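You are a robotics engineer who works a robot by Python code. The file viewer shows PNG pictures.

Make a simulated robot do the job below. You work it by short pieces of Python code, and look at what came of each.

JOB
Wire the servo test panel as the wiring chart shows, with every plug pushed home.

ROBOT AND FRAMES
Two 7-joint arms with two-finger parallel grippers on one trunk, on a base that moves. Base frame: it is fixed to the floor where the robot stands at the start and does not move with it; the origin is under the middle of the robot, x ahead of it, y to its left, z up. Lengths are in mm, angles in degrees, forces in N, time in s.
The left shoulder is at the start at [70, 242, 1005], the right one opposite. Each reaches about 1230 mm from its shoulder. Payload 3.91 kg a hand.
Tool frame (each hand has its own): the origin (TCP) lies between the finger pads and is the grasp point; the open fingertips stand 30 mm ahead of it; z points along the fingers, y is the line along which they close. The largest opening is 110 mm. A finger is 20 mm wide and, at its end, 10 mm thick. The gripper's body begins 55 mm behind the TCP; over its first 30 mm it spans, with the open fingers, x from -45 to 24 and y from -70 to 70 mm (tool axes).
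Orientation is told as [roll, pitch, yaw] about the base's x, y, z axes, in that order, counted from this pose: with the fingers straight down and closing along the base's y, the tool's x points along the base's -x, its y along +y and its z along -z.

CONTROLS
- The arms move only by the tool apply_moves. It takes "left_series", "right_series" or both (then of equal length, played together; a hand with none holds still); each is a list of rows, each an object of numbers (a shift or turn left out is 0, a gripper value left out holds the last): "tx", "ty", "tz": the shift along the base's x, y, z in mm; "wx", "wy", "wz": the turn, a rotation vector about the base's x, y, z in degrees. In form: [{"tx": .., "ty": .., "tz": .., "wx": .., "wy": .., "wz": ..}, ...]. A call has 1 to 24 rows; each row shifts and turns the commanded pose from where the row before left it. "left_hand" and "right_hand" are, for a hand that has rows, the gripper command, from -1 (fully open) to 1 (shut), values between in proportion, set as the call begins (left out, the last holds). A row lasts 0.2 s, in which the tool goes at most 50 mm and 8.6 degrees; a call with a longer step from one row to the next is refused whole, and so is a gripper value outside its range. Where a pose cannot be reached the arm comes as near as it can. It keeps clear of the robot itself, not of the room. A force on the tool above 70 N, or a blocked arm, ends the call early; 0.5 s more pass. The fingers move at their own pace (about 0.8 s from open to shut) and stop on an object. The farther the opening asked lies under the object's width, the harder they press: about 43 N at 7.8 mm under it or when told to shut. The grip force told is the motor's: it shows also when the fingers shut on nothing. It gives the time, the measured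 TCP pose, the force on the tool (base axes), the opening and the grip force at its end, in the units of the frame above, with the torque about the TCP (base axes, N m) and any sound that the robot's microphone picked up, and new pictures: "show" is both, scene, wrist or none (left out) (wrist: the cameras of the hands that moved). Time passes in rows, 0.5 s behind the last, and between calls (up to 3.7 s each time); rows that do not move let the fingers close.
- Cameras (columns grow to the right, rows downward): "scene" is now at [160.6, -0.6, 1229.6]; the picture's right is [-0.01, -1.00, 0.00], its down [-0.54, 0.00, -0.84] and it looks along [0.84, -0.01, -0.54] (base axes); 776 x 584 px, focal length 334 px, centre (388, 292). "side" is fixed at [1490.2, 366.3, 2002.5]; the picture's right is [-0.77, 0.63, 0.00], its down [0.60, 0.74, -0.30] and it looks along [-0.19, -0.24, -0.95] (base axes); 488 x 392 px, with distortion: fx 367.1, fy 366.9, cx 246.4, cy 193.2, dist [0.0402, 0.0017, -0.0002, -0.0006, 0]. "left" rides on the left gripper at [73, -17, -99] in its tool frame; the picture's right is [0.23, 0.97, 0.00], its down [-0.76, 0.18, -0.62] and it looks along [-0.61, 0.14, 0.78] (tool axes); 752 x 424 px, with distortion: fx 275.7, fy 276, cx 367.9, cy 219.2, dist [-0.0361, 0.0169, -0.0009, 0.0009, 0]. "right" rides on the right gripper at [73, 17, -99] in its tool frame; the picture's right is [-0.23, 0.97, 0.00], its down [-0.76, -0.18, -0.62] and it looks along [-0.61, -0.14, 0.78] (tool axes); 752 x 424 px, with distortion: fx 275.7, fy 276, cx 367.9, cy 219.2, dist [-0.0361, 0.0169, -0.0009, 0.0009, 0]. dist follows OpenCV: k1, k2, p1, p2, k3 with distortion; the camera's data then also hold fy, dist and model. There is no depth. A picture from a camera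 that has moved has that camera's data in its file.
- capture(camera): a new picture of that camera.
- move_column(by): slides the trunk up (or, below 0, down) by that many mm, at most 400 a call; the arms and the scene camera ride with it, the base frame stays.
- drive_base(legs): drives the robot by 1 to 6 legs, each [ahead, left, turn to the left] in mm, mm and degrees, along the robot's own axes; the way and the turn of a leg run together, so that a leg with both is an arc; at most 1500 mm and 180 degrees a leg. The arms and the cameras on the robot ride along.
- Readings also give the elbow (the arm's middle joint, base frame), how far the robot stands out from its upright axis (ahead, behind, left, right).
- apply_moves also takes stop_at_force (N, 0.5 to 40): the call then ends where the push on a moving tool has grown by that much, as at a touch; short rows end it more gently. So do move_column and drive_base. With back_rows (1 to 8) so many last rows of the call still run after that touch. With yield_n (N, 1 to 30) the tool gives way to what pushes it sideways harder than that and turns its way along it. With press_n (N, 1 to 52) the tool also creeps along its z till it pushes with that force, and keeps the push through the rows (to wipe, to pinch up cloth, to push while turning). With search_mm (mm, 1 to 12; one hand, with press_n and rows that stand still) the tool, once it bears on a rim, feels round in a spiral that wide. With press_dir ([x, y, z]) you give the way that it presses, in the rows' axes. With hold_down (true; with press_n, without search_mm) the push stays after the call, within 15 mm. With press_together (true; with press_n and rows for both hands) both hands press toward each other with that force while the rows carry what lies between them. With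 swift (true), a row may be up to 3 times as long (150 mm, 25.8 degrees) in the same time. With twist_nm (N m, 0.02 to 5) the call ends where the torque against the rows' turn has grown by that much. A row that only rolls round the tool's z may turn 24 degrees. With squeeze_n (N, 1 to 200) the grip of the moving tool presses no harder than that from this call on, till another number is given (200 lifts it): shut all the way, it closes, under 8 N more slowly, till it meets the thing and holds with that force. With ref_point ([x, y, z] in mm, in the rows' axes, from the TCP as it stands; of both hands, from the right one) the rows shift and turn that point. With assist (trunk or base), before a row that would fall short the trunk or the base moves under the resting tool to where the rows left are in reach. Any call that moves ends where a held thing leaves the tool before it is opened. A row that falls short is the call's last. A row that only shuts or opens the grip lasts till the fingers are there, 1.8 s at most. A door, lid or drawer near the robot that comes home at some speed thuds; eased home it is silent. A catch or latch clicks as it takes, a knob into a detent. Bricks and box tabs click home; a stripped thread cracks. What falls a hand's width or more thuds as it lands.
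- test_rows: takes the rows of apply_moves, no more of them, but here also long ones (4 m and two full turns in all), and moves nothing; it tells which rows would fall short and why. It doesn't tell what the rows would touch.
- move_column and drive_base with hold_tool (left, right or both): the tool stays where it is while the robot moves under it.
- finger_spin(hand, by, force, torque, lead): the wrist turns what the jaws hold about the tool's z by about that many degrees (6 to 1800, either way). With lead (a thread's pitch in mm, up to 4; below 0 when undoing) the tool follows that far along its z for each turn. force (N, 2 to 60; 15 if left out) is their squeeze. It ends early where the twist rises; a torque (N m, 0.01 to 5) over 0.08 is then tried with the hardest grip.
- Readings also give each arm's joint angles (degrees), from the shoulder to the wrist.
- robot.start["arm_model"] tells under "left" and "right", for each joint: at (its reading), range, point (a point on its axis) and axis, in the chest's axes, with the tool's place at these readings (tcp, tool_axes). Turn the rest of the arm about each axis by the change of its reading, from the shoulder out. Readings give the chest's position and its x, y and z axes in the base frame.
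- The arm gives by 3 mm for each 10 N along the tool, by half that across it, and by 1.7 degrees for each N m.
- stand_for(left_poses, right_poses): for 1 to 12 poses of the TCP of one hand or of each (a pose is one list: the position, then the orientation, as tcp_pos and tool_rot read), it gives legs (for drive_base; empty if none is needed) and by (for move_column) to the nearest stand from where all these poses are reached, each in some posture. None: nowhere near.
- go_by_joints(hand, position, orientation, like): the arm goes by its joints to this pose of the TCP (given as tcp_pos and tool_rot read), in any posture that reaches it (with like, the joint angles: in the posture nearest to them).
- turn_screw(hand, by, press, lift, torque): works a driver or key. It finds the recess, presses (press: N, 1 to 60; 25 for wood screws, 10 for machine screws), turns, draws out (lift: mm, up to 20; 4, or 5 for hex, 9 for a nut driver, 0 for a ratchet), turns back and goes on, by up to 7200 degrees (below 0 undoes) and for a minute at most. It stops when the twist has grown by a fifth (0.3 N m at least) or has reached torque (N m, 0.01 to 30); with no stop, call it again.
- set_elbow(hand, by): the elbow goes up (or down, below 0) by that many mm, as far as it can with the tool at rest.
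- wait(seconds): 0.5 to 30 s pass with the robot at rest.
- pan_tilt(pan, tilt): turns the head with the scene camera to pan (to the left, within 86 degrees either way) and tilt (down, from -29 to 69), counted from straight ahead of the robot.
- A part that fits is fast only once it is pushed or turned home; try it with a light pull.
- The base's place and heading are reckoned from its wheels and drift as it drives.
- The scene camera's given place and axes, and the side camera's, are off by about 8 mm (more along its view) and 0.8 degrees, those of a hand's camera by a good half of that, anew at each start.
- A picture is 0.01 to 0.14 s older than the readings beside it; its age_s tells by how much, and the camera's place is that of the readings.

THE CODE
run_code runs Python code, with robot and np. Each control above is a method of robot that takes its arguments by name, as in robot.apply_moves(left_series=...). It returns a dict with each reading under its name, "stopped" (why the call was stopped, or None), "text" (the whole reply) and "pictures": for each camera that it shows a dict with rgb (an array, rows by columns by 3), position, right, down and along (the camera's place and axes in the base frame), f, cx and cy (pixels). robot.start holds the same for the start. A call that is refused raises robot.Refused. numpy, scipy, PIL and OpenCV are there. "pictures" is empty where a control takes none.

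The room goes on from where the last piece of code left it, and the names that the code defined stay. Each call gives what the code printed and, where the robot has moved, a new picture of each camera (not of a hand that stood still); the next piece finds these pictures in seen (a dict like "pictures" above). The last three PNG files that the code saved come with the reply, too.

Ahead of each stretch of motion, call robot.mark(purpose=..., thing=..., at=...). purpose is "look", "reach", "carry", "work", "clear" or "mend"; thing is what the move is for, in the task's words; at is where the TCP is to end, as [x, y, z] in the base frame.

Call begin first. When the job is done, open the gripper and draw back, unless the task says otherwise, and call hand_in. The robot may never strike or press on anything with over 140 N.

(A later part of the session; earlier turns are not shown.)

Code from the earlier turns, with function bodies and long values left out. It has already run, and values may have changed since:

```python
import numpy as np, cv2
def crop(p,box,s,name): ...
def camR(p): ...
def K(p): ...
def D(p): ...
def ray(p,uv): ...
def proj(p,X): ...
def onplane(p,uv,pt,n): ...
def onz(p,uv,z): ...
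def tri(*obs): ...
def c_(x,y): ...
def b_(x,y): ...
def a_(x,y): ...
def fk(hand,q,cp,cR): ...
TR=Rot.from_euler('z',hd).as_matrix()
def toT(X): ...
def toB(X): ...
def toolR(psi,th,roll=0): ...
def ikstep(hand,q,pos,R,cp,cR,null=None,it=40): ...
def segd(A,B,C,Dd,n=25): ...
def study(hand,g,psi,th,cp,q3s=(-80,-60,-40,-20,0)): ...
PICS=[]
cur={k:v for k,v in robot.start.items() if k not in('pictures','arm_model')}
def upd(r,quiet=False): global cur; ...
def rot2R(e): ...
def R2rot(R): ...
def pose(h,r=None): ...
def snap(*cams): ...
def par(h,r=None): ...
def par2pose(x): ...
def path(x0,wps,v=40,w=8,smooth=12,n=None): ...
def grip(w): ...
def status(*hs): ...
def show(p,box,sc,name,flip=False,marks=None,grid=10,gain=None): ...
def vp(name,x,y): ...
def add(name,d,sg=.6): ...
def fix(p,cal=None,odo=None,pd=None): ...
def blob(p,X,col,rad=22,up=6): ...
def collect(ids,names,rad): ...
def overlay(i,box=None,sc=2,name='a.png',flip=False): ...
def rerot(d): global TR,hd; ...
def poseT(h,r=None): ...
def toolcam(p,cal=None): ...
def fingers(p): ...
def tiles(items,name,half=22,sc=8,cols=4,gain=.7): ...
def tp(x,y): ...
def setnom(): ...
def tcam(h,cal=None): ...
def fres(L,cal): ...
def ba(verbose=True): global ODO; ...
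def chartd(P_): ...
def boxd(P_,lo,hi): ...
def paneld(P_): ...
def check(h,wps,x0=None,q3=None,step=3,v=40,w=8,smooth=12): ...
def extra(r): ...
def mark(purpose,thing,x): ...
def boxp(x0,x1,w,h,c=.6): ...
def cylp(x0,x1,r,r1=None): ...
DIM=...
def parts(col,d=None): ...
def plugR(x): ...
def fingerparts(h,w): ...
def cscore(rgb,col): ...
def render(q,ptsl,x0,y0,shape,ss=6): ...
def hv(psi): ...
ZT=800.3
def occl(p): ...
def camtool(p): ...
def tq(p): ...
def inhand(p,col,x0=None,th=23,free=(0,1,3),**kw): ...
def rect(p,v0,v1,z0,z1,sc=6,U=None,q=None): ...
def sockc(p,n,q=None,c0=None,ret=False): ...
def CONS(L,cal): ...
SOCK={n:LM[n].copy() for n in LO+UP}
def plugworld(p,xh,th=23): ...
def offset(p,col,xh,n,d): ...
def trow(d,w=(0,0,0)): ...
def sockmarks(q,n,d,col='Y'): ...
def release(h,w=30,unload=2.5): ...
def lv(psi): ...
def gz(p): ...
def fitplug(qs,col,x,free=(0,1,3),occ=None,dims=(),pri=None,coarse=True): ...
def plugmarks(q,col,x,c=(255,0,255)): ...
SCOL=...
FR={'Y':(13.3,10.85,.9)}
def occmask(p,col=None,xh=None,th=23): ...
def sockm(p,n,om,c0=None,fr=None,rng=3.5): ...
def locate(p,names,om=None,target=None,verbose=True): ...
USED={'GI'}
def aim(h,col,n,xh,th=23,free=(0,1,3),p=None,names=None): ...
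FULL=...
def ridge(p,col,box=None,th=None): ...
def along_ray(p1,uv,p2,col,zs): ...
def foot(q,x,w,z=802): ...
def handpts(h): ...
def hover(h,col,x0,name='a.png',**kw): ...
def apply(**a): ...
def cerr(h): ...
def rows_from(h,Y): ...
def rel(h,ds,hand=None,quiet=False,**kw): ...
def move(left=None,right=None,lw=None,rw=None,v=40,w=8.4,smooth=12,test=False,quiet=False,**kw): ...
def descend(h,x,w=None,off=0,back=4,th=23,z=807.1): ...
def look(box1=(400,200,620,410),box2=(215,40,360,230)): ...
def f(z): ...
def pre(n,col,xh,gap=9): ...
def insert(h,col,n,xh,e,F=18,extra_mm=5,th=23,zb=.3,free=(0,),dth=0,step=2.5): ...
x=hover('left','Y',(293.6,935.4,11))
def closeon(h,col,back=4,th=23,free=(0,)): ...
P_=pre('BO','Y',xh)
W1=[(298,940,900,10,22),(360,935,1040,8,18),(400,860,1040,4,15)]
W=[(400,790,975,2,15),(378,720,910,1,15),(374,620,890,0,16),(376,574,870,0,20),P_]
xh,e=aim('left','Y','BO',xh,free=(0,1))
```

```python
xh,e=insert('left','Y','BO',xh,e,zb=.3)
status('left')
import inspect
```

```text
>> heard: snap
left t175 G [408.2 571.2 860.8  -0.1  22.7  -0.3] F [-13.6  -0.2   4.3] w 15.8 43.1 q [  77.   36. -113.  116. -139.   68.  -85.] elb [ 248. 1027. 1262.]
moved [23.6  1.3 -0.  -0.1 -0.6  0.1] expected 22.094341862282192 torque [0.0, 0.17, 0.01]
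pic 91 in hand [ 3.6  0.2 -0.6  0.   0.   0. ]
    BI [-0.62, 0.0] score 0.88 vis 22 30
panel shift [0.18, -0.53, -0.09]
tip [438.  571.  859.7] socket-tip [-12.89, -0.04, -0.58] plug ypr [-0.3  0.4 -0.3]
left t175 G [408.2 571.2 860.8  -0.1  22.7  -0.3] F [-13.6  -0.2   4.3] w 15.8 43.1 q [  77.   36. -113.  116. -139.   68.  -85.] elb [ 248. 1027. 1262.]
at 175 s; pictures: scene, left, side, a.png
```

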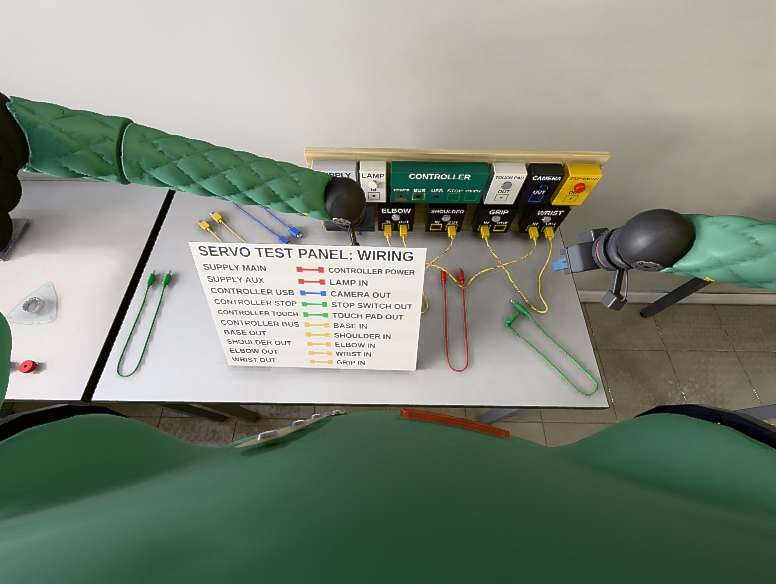

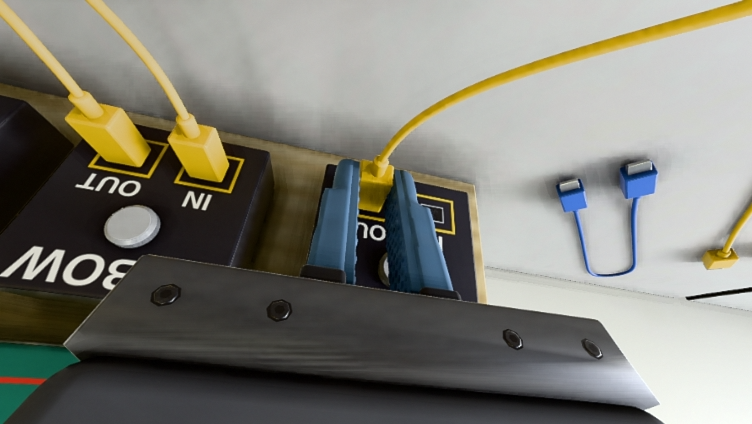

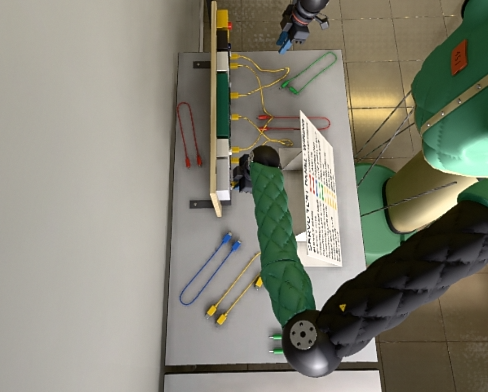

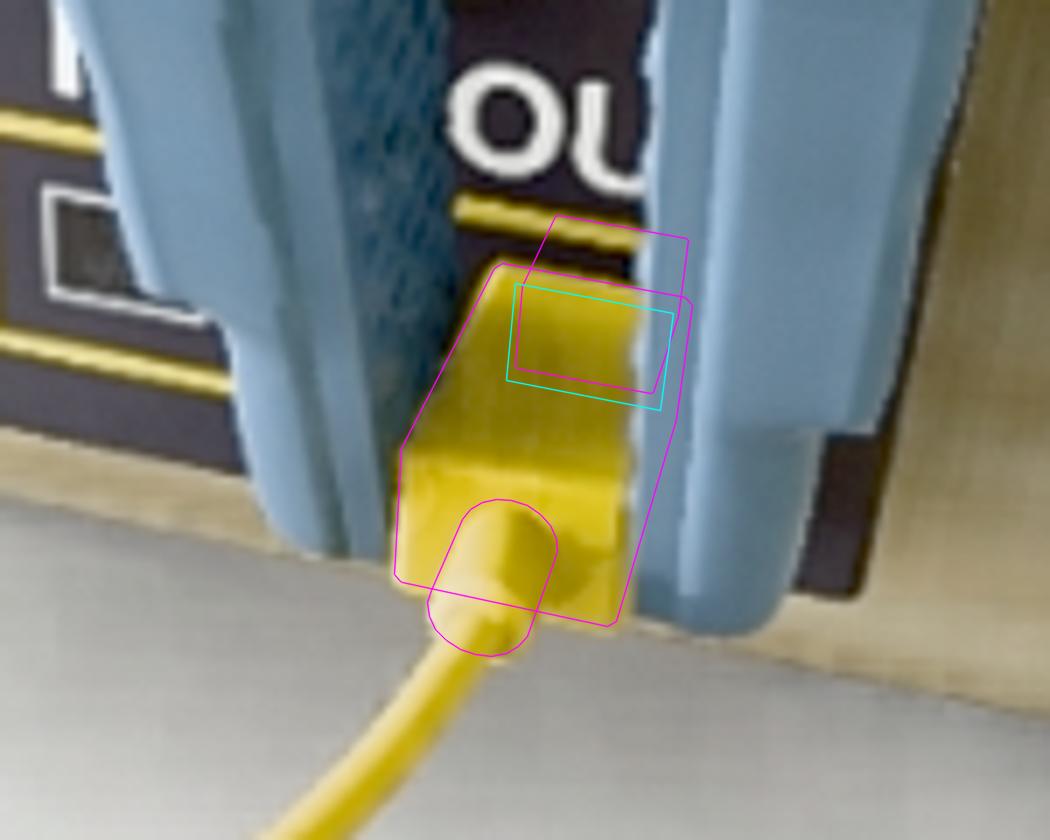

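```python
USED.add('BO')
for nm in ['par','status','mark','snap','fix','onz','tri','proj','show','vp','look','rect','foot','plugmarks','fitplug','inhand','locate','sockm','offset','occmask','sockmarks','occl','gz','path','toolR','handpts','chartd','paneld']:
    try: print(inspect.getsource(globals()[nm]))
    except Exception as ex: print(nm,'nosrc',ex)
print(DIM,FR,SOCK,SCOL,FULL)
```

```text
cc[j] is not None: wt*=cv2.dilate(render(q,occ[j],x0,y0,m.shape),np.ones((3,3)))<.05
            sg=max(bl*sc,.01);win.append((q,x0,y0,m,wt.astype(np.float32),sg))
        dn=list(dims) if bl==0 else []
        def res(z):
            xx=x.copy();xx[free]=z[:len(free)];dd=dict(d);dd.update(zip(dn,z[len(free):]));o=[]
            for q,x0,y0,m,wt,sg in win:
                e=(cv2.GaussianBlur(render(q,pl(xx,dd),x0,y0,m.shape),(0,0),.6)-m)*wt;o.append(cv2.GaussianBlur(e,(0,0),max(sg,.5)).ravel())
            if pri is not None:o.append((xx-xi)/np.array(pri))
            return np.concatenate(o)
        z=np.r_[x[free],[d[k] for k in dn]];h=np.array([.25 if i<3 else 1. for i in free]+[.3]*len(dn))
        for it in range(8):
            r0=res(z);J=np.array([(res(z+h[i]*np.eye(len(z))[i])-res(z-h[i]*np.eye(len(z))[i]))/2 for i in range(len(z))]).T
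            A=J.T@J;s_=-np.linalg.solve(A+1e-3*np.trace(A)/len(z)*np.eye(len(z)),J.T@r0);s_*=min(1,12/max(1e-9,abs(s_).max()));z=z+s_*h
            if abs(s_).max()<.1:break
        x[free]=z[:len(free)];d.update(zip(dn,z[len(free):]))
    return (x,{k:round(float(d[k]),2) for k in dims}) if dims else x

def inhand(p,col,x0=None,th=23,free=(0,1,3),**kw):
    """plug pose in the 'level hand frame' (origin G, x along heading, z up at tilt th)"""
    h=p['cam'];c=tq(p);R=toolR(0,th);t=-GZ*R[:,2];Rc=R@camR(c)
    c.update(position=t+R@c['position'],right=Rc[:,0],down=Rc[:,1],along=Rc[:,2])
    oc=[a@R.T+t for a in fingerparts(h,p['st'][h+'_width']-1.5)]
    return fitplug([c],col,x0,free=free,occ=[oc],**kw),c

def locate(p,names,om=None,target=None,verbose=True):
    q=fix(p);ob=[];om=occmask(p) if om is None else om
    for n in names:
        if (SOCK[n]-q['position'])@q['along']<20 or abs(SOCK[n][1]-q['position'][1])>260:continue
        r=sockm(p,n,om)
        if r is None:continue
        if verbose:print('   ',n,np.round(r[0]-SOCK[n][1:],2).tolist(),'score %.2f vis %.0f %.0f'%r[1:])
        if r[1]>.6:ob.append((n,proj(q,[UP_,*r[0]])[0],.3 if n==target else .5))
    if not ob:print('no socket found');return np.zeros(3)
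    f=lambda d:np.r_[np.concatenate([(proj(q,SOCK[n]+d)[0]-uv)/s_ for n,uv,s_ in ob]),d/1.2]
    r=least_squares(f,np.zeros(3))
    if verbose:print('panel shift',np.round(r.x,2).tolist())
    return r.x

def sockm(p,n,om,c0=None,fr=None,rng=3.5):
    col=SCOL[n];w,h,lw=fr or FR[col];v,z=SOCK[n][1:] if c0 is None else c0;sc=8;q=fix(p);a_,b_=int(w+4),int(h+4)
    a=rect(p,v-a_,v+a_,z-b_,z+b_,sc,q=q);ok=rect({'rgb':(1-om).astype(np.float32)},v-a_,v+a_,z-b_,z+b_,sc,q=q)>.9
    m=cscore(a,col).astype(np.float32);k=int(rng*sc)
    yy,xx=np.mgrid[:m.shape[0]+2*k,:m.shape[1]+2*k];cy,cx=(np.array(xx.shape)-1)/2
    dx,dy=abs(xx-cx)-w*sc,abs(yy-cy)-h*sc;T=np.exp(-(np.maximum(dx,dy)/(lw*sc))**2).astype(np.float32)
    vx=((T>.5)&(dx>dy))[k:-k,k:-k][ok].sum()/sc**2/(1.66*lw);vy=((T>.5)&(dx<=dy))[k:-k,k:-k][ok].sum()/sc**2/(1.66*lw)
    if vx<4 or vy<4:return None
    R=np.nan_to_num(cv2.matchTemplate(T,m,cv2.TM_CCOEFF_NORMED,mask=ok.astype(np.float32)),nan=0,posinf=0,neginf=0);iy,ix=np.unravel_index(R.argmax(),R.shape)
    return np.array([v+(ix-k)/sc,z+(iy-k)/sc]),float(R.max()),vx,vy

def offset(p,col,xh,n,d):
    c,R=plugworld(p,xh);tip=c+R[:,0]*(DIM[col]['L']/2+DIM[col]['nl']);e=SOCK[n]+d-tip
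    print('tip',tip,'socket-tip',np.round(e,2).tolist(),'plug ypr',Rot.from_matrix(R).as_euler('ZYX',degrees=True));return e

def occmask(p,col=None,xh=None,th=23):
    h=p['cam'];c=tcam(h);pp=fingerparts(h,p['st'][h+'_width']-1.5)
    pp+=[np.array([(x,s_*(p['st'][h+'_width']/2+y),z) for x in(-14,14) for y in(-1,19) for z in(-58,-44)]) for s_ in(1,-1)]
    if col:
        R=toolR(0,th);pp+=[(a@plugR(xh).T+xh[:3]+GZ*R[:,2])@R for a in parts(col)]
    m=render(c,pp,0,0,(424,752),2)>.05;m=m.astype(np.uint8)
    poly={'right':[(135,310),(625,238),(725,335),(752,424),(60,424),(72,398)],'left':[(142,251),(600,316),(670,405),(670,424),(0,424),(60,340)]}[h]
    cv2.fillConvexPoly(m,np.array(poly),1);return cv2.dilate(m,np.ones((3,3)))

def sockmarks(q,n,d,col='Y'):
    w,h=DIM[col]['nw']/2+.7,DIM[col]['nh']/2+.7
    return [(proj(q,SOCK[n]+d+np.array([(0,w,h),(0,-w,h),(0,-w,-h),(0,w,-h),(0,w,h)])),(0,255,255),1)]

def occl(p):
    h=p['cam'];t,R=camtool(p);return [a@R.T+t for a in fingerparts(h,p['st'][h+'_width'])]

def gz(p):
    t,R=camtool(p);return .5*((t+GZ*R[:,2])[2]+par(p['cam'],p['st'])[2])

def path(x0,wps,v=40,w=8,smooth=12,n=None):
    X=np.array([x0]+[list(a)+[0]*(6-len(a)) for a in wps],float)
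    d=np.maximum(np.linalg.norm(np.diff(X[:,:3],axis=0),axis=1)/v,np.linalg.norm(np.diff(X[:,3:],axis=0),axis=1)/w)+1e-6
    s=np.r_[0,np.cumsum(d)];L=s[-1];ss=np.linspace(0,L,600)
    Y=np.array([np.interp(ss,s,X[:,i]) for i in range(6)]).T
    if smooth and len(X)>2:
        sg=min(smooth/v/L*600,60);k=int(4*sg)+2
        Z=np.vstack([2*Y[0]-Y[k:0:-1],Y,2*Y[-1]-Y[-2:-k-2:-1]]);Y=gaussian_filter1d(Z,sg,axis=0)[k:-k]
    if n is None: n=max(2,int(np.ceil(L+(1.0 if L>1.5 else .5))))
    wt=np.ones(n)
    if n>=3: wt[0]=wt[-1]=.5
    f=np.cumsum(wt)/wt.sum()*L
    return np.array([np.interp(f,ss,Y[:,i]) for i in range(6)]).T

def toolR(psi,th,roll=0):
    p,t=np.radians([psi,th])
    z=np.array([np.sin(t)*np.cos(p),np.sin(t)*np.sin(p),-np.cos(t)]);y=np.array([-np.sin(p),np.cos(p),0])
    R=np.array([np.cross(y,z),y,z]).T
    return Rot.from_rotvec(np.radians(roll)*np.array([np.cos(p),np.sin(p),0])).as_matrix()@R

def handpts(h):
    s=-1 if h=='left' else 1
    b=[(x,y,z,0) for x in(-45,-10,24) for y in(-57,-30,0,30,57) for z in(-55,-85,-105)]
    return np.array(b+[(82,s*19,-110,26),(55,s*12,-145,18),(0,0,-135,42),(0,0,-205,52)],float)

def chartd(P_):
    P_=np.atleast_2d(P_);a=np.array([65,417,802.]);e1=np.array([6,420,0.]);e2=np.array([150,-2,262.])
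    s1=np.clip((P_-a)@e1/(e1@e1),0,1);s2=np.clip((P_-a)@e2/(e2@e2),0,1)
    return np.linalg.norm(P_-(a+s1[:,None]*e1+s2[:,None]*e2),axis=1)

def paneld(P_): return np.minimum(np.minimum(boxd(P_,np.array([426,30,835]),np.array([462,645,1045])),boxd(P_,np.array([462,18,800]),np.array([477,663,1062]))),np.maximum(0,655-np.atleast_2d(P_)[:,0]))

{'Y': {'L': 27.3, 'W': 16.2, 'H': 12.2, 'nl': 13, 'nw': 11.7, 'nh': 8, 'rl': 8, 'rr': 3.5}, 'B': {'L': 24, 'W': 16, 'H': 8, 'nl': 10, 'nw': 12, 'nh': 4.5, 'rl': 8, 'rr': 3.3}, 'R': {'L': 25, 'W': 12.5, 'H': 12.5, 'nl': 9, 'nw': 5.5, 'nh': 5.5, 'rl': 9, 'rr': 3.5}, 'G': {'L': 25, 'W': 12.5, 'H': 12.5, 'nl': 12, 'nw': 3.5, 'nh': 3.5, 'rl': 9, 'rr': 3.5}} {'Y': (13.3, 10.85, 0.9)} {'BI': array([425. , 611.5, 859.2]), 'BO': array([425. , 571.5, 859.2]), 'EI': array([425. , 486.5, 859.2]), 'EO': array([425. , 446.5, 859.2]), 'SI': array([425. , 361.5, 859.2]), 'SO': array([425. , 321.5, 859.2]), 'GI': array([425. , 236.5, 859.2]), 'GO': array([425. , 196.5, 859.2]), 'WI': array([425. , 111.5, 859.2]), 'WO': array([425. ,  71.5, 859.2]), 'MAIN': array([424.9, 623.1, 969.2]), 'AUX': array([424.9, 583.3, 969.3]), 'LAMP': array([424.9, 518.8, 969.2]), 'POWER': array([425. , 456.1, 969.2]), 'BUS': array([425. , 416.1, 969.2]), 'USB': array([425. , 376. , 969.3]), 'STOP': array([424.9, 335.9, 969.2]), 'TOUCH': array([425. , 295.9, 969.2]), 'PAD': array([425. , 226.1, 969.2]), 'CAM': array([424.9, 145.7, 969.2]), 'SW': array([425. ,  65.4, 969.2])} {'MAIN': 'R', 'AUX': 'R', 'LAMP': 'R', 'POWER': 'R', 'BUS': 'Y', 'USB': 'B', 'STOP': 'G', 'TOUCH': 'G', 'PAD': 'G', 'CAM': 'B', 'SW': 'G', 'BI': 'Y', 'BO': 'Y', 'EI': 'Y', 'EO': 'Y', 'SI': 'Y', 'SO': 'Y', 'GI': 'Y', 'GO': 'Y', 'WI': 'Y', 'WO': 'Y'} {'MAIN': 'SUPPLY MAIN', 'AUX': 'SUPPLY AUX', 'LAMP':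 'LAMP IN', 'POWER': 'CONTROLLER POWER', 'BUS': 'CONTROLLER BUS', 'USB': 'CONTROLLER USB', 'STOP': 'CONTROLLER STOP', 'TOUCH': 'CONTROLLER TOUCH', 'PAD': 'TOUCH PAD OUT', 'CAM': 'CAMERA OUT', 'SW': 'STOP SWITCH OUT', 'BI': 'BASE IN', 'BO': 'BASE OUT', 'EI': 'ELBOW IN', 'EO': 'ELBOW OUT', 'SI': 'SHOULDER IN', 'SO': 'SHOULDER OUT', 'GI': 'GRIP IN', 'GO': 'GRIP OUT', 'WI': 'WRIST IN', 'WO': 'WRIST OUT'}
at 175 s; pictures: none, as the robot has not moved
```

```python
a=look((130,170,400,330),(160,170,330,380))
p=snap('left');show(p,(560,100,752,330),4,'a.png')
```

```text
[92, 93]
at 175 s; pictures: b.png, c.png, a.png
```

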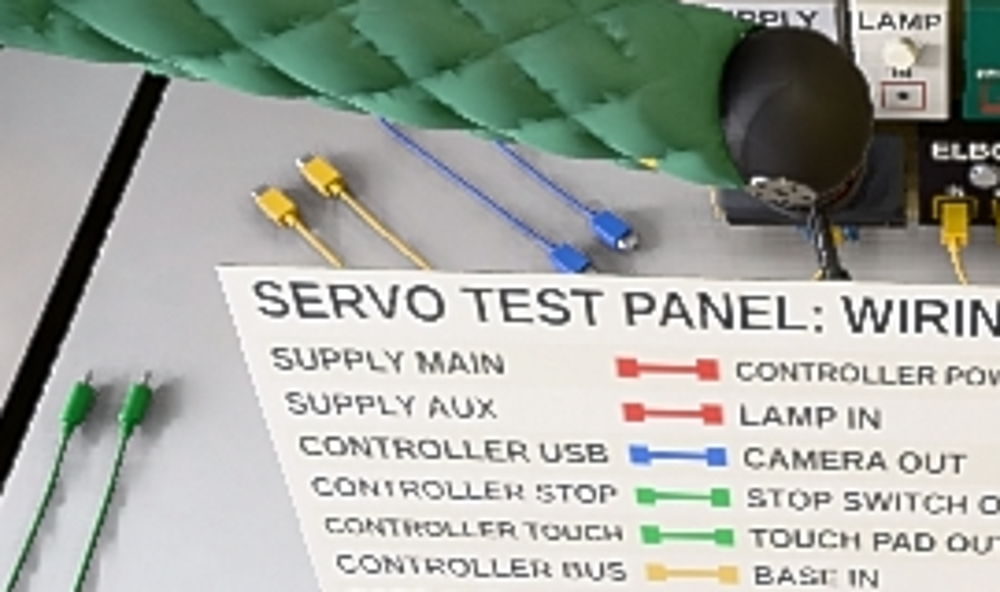

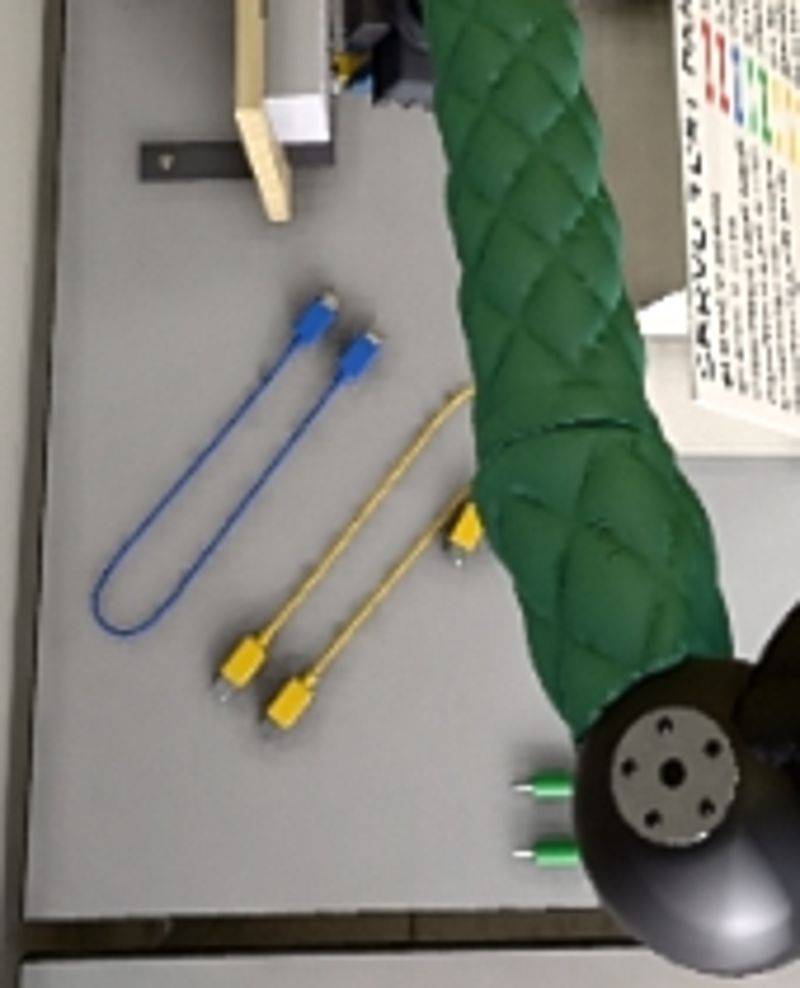

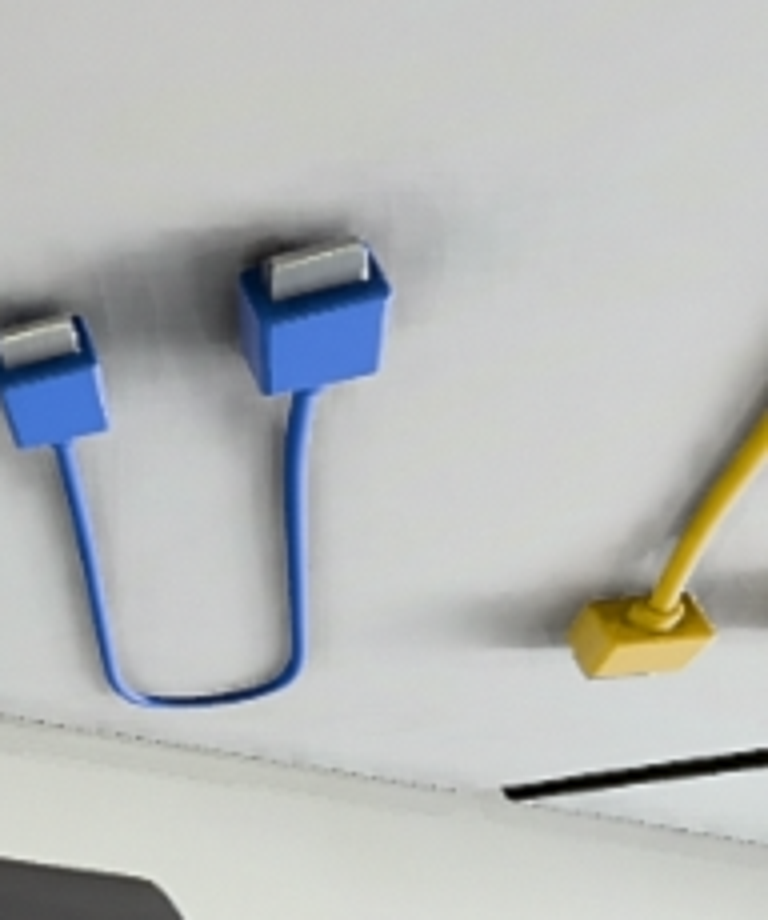

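```python
q=fix(a[1]);print(onz(q,vp('c.png',466,527),806.4),onz(q,vp('c.png',457,562),806.4))
W=[(385,572,885,0,19),(378,640,908,5,15),(365,780,905,40,17),(332,868,880,70,22),(325,884,852,75,23)]
check('left',W,step=2);move(left=W,test=True)
```

```text
[339.3 883.6 806.4] [346.  906.4 806.4]
0 [395. 572. 875.   0.  21.  -0.] [  78.   36. -113.  116. -135.   68.  -86.] 28 48 18 45 68
2 [379. 632. 905.   5.  16.   0.] [  82.   43. -113.  120. -127.   69.  -88.] 24 40 21 59 87
4 [373. 695. 907.  19.  16.   0.] [  81.   49. -113.  121. -128.   71.  -78.] 23 42 15 55 107
6 [367. 757. 905.  34.  17.   0.] [  81.   54. -113.  122. -128.   74.  -68.] 22 53 69 50 132
8 [354. 808. 897.  50.  19.   0.] [  80.   57. -113.  122. -129.   77.  -56.] 22 49 104 36 154
10 [337. 853. 884.  65.  21.   0.] [  78.   60. -113.  121. -129.   81.  -44.] 23 38 125 21 171
12 [325. 884. 852.  75.  23.   0.] [  75.   60. -113.  118. -130.   82.  -36.] 26 29 134 5 181
min: joint margin, hand-chart, hand-panel, forearm-chart, forearm-panel [22 29 15  5 68]
13 every row is in reach
at 175 s; pictures: scene, side
```

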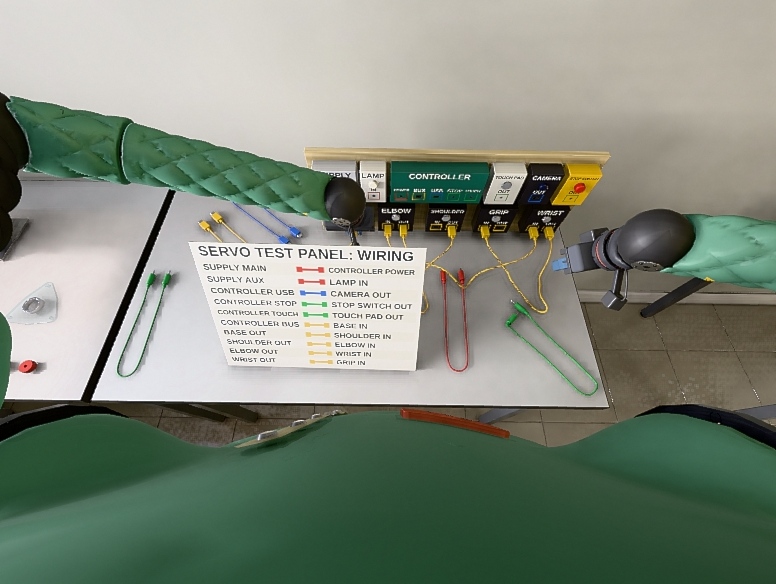

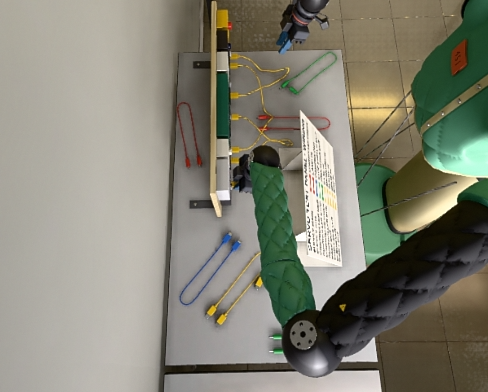

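```python
W=[(385,572,885,0,19),(378,640,908,5,15),(368,780,905,40,17),(345,868,880,70,22),(338,880,852,75,23),(338,880,807,75,23)]
for q3 in(-100,-113,-125,-135):
    print(q3);check('left',W,step=100,q3=q3)
q=np.array(cur['left_joint angles']);cp=toT(cur['chest position']);cR=TR.T@np.array(cur['chest axes']).T
t,T,p,a_=fk('left',np.array([75,60,-113,118,-130,82,-36.]),cp,cR);print(np.round(p))
```

```text
-100
13 [338. 880. 807.  75.  23.   0.] [  62.   59. -100.  114. -135.   83.  -39.] 29 52 121 7 170
min: joint margin, hand-chart, hand-panel, forearm-chart, forearm-panel [22 39 14  5 69]
-113
13 [338. 880. 807.  75.  23.   0.] [  72.   57. -113.  114. -132.   79.  -35.] 30 52 121 10 168
min: joint margin, hand-chart, hand-panel, forearm-chart, forearm-panel [22 39 14  9 68]
-125
13 [338. 880. 807.  75.  23.   0.] [  81.   54. -125.  114. -129.   74.  -31.] 22 52 121 13 165
min: joint margin, hand-chart, hand-panel, forearm-chart, forearm-panel [22 39 14 13 68]
-135
13 [338. 880. 807.  75.  23.   0.] [  88.   51. -135.  114. -127.   69.  -27.] 12 52 121 17 163
min: joint margin, hand-chart, hand-panel, forearm-chart, forearm-panel [12 39 14 17 69]
[[-190.  641. 1378.]
 [-191.  727. 1378.]
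 [-115.  869. 1358.]
 [  88. 1183. 1289.]
 [ 176. 1075. 1202.]
 [ 304.  801. 1047.]
 [ 309.  823.  997.]]
at 175 s; pictures: none, as the robot has not moved
```

```python
mark('clear','yellow plug in BASE OUT',(385,572,885,0,19));release('left',28)
W=[(388,572,885,0,19),(378,640,908,5,15),(368,780,905,42,17),(346,868,880,74,22),(339,880,852,80,23)]
mark('reach','free plug of the yellow lead from BASE OUT',(338,880,807,78,23))
move(left=W)
x=hover('left','Y',(339,884,74))
```

```text
left t179 G [338.7 880.  853.5  79.8  23.1  -0.3] F [ 0.6 -0.4  0.4] w 27.6 0.1 q [  72.   60. -107.  118. -129.   85.  -33.] elb [  87. 1186. 1275.]
   err [array([-0.3,  0. ,  1.1])]
pic 95 plug [335.2 881.  806.4  59.6   0.    0. ]
at 179 s; pictures: scene, left, side, a.png
```

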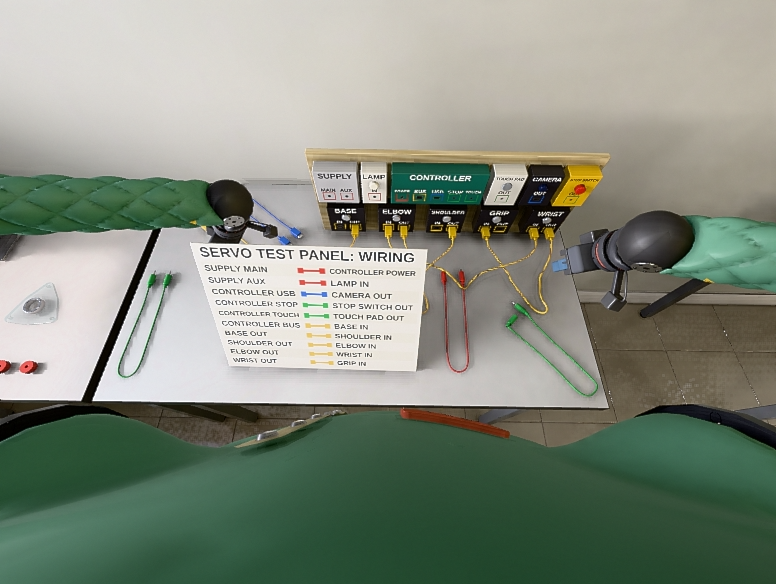

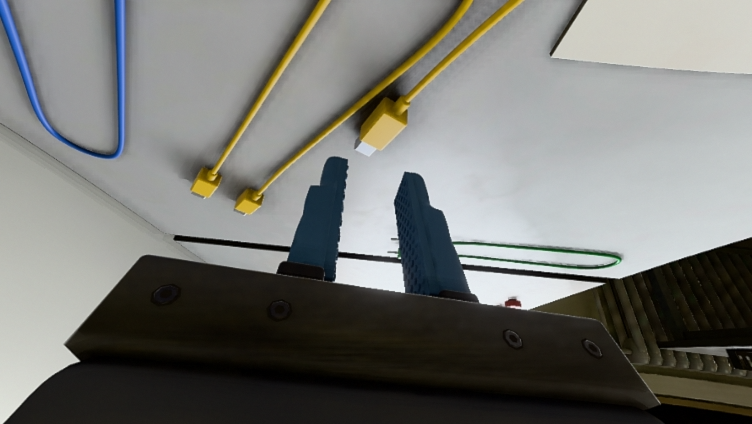

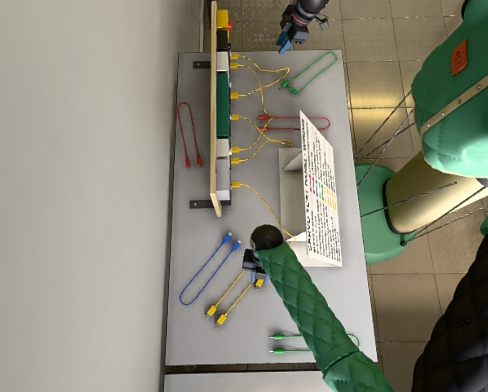

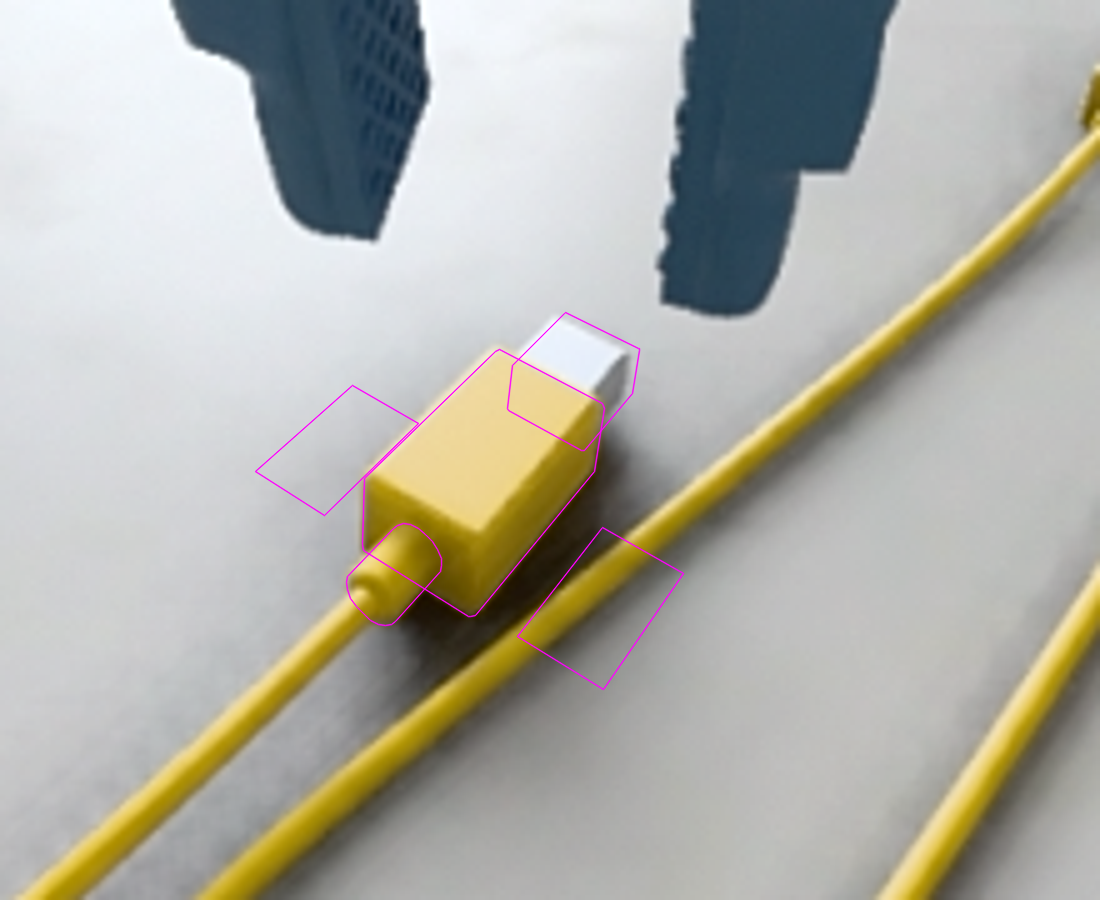

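```python
g=x[:3]-4*hv(60)+2*lv(60);g2=g+11*lv(62)
W=[(g[0],g[1],830,62,23),(g[0],g[1],811.3,62,23),(g2[0],g2[1],811.3,68,23),(g2[0],g2[1],807.1,68,23)]
print(np.round(W,1))
check('left',W,step=1,v=12,smooth=2)
a=snap('side','scene');show(a[0],(230,200,370,380),6,'c.png');show(a[1],(60,150,330,300),4,'b.png')
q=np.array(cur['left_joint angles']);cp=toT(cur['chest position']);cR=TR.T@np.array(cur['chest axes']).T
t,T,p,a_=fk('left',q,cp,cR);print(np.round(p),cp)
show(a[0],(230,200,370,380),6,'c.png',marks=[(proj(fix(a[0]),p[3:6]),(255,0,255),1),(proj(fix(a[0]),[(221,836,1064),(215,416,1064),(71,837,802)]),(255,0,0))])
```

```text
[[331.4 878.5 830.   62.   23. ]
 [331.4 878.5 811.3  62.   23. ]
 [321.7 883.7 811.3  68.   23. ]
 [321.7 883.7 807.1  68.   23. ]]
0 [337. 880. 849.  76.  23.  -0.] [  71.   60. -107.  117. -131.   83.  -36.] 27 43 119 12 169
1 [335. 879. 840.  70.  23.  -0.] [  69.   60. -107.  117. -134.   81.  -41.] 27 31 133 1 177
2 [332. 879. 831.  63.  23.  -0.] [  68.   61. -107.  118. -137.   79.  -47.] 26 21 148 -8 186
3 [331. 879. 821.  62.  23.   0.] [  67.   61. -107.  117. -138.   79.  -47.] 26 22 151 -8 188
4 [331. 879. 812.  62.  23.   0.] [  67.   60. -107.  117. -138.   78.  -47.] 26 26 151 -6 188
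5 [323. 883. 811.  67.  23.   0.] [  66.   60. -107.  117. -137.   79.  -43.] 27 26 150 -6 189
6 [322. 884. 807.  68.  23.   0.] [  66.   60. -107.  116. -137.   79.  -42.] 27 28 149 -5 190
min: joint margin, hand-chart, hand-panel, forearm-chart, forearm-panel [ 26  21 119  -8 169]
[[-188.  642. 1382.]
 [-189.  729. 1382.]
 [-114.  870. 1357.]
 [  88. 1183. 1278.]
 [ 180. 1073. 1199.]
 [ 318.  796. 1060.]
 [ 322.  817. 1010.]] [-245.8  485.8 1380.6]
at 179 s; pictures: b.png, c.png
```

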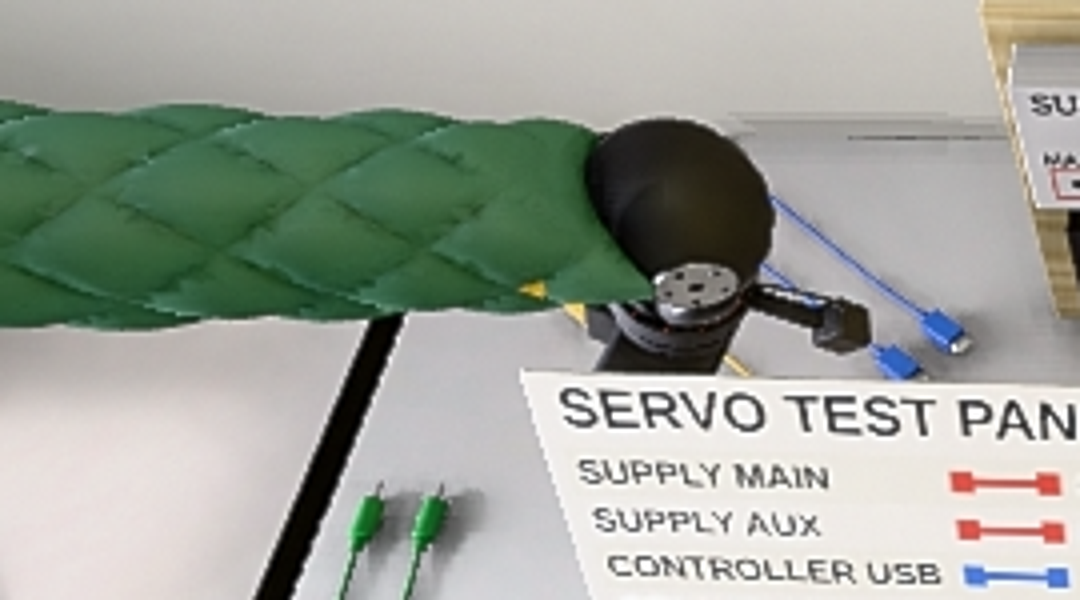

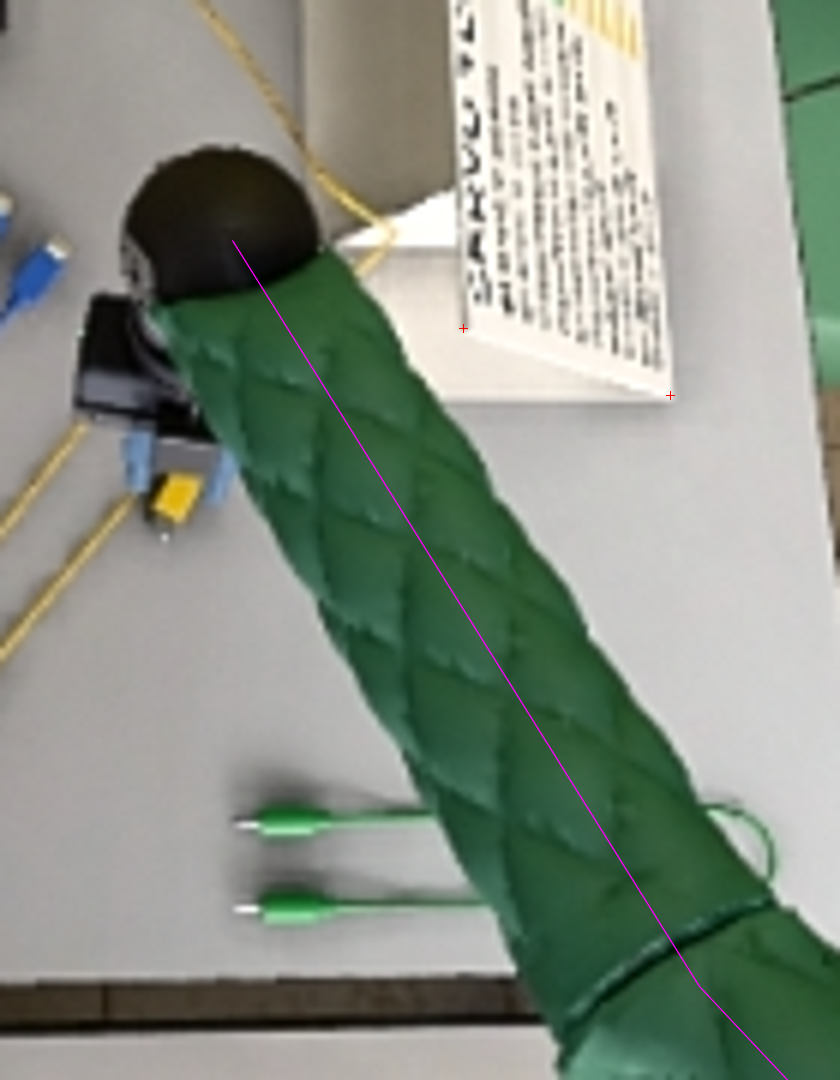

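```python
g=x[:3]-4*hv(60)+2*lv(60);g2=g+10.5*lv(65)
W=[(g[0]+1,g[1],830,71,23,5),(g[0],g[1],813,69,23,5),(g2[0],g2[1],813,73,23,5),(g2[0],g2[1],808.8,73,23,5)]
check('left',W,step=1,v=12,smooth=2)
q=fix(PICS[95]);show(PICS[95],(260,40,480,220),5,'a.png',True,gain=.8,marks=plugmarks(q,'Y',x)+foot(q,np.array(W[1]),28,808)+[(m[0],(0,255,255),1) for m in foot(q,np.array(W[3]),28)])
```

```text
0 [337. 880. 848.  78.  23.   1.] [  71.   59. -107.  116. -129.   84.  -35.] 28 49 116 16 165
1 [334. 879. 837.  74.  23.   3.] [  70.   59. -107.  115. -129.   84.  -40.] 29 50 121 12 163
2 [332. 879. 826.  71.  23.   5.] [  69.   58. -107.  115. -130.   84.  -43.] 29 50 125 10 162
3 [331. 879. 815.  69.  23.   5.] [  68.   58. -107.  114. -131.   83.  -44.] 30 51 127 7 164
4 [323. 882. 813.  72.  23.   5.] [  68.   58. -107.  114. -130.   84.  -41.] 30 49 131 6 168
5 [322. 883. 809.  73.  23.   5.] [  67.   58. -107.  114. -130.   83.  -41.] 30 50 131 7 169
min: joint margin, hand-chart, hand-panel, forearm-chart, forearm-panel [ 28  49 116   6 162]
at 179 s; pictures: a.png
```

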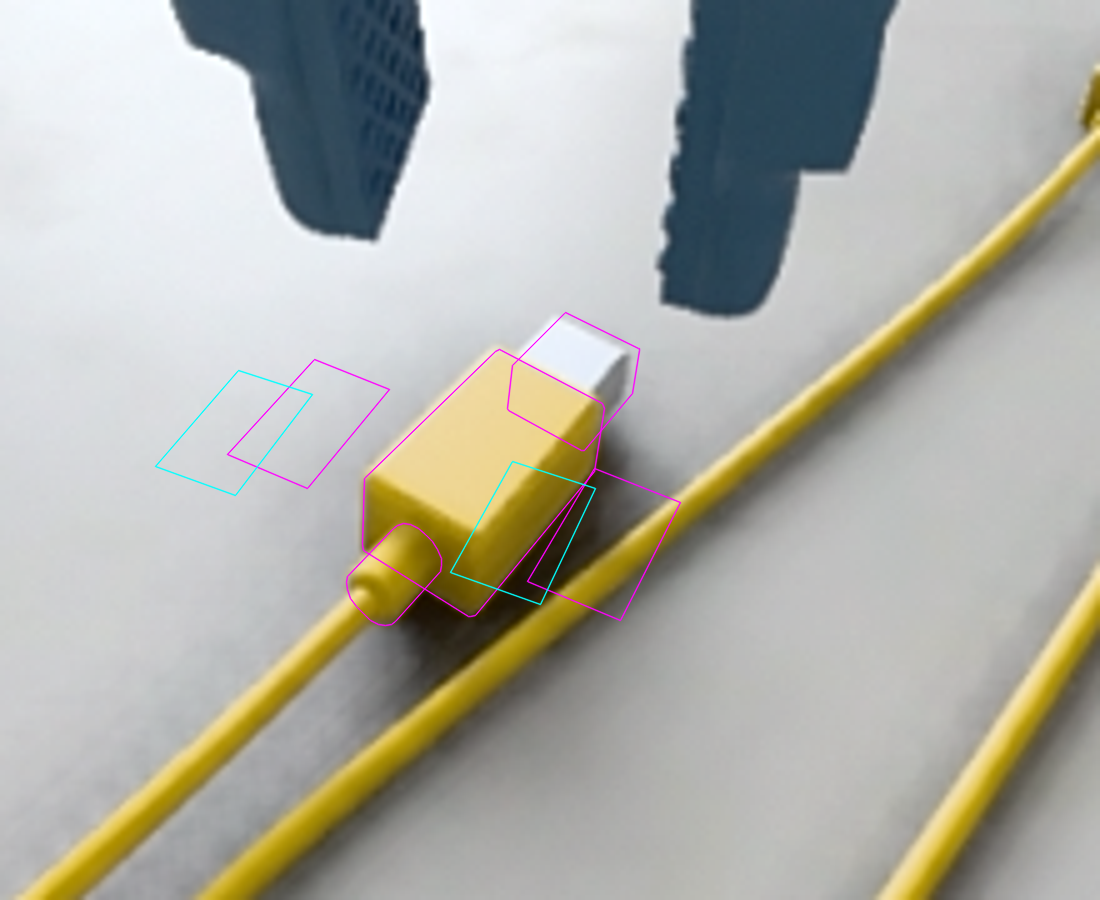

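```python
g=x[:3]-3.5*hv(60)+.5*lv(60);g2=g+13*lv(67)
W=[(g[0]+1,g[1],830,71,23,5),(g[0],g[1],813,69,23,5),(g2[0],g2[1],813,73,23,5),(g2[0],g2[1],808.8,73,23,5)]
mark('reach','free plug of the yellow lead from BASE OUT',W[-1])
move(left=W,v=9,smooth=1.5)
p=snap('left');q=fix(p);x1=fitplug([q],'Y',(g2[0]+6,g2[1]+2,806.4,70),occ=[occl(p)]);print(x1)
show(p,(290,100,470,240),6,'a.png',True,gain=.7,marks=plugmarks(q,'Y',x1))
```

```text
left t181 G [322.2 881.8 808.7  73.3  23.1   5.5] F [0.6 0.5 0.1] w 27.6 0.0 q [  71.   58. -111.  115. -129.   83.  -39.] elb [  99. 1175. 1261.]
   err [array([ 1.3, -1.3, -0.1])]
[331.  889.  806.4  63.2   0.    0. ]
at 181 s; pictures: scene, left, side, a.png
```

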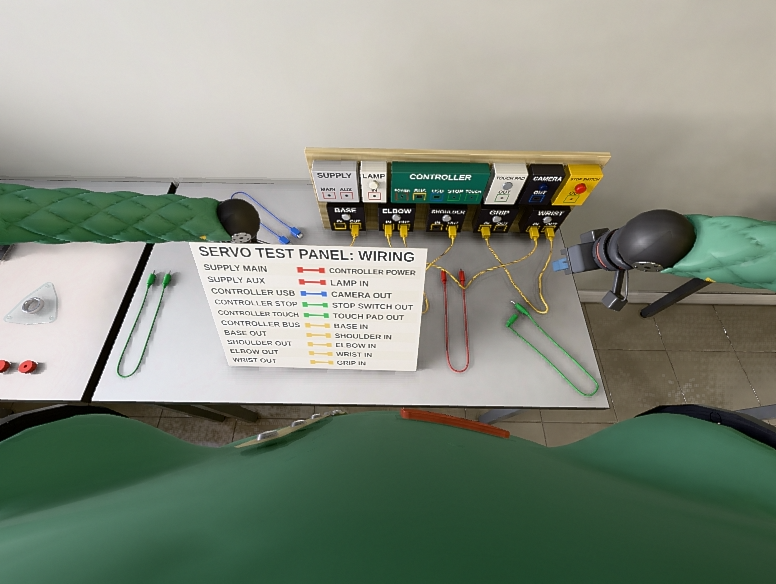

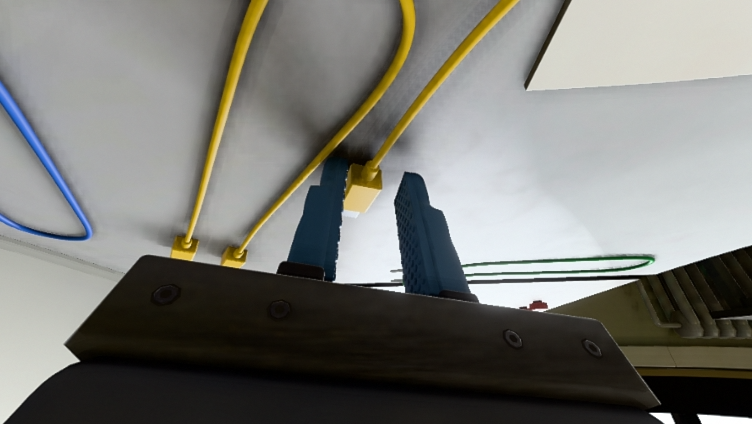

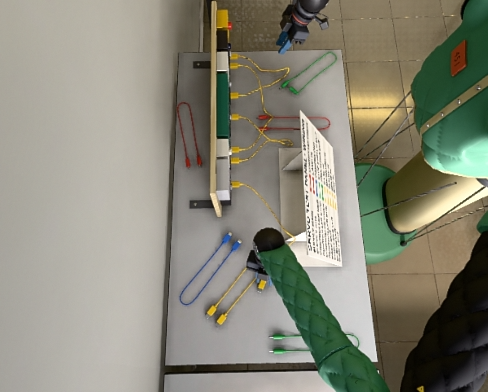

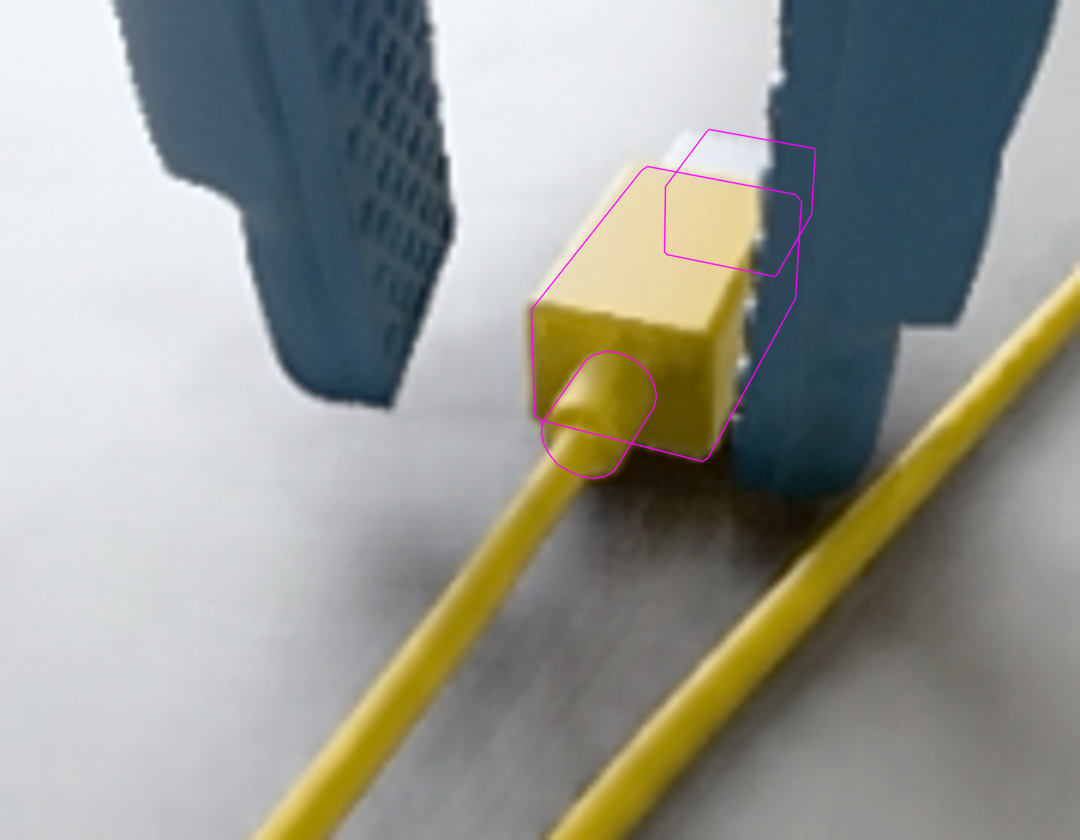

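```python
d=4.5*hv(73)-1.5*lv(73)
rel('left',[tuple(d)],quiet=True)
xh=closeon('left','Y',5,free=(0,2))
```

```text
left t182 G [324.4 886.  809.7  73.2  23.1   5.6] F [-0.2 -0.3  1.4] w 15.5 43.1 q [  71.   58. -111.  115. -129.   83.  -40.] elb [  97. 1176. 1264.]
pic 99 in hand [ 8.7  0.  -4.3  0.   0.   0. ]
at 182 s; pictures: scene, left, side, h.png
```

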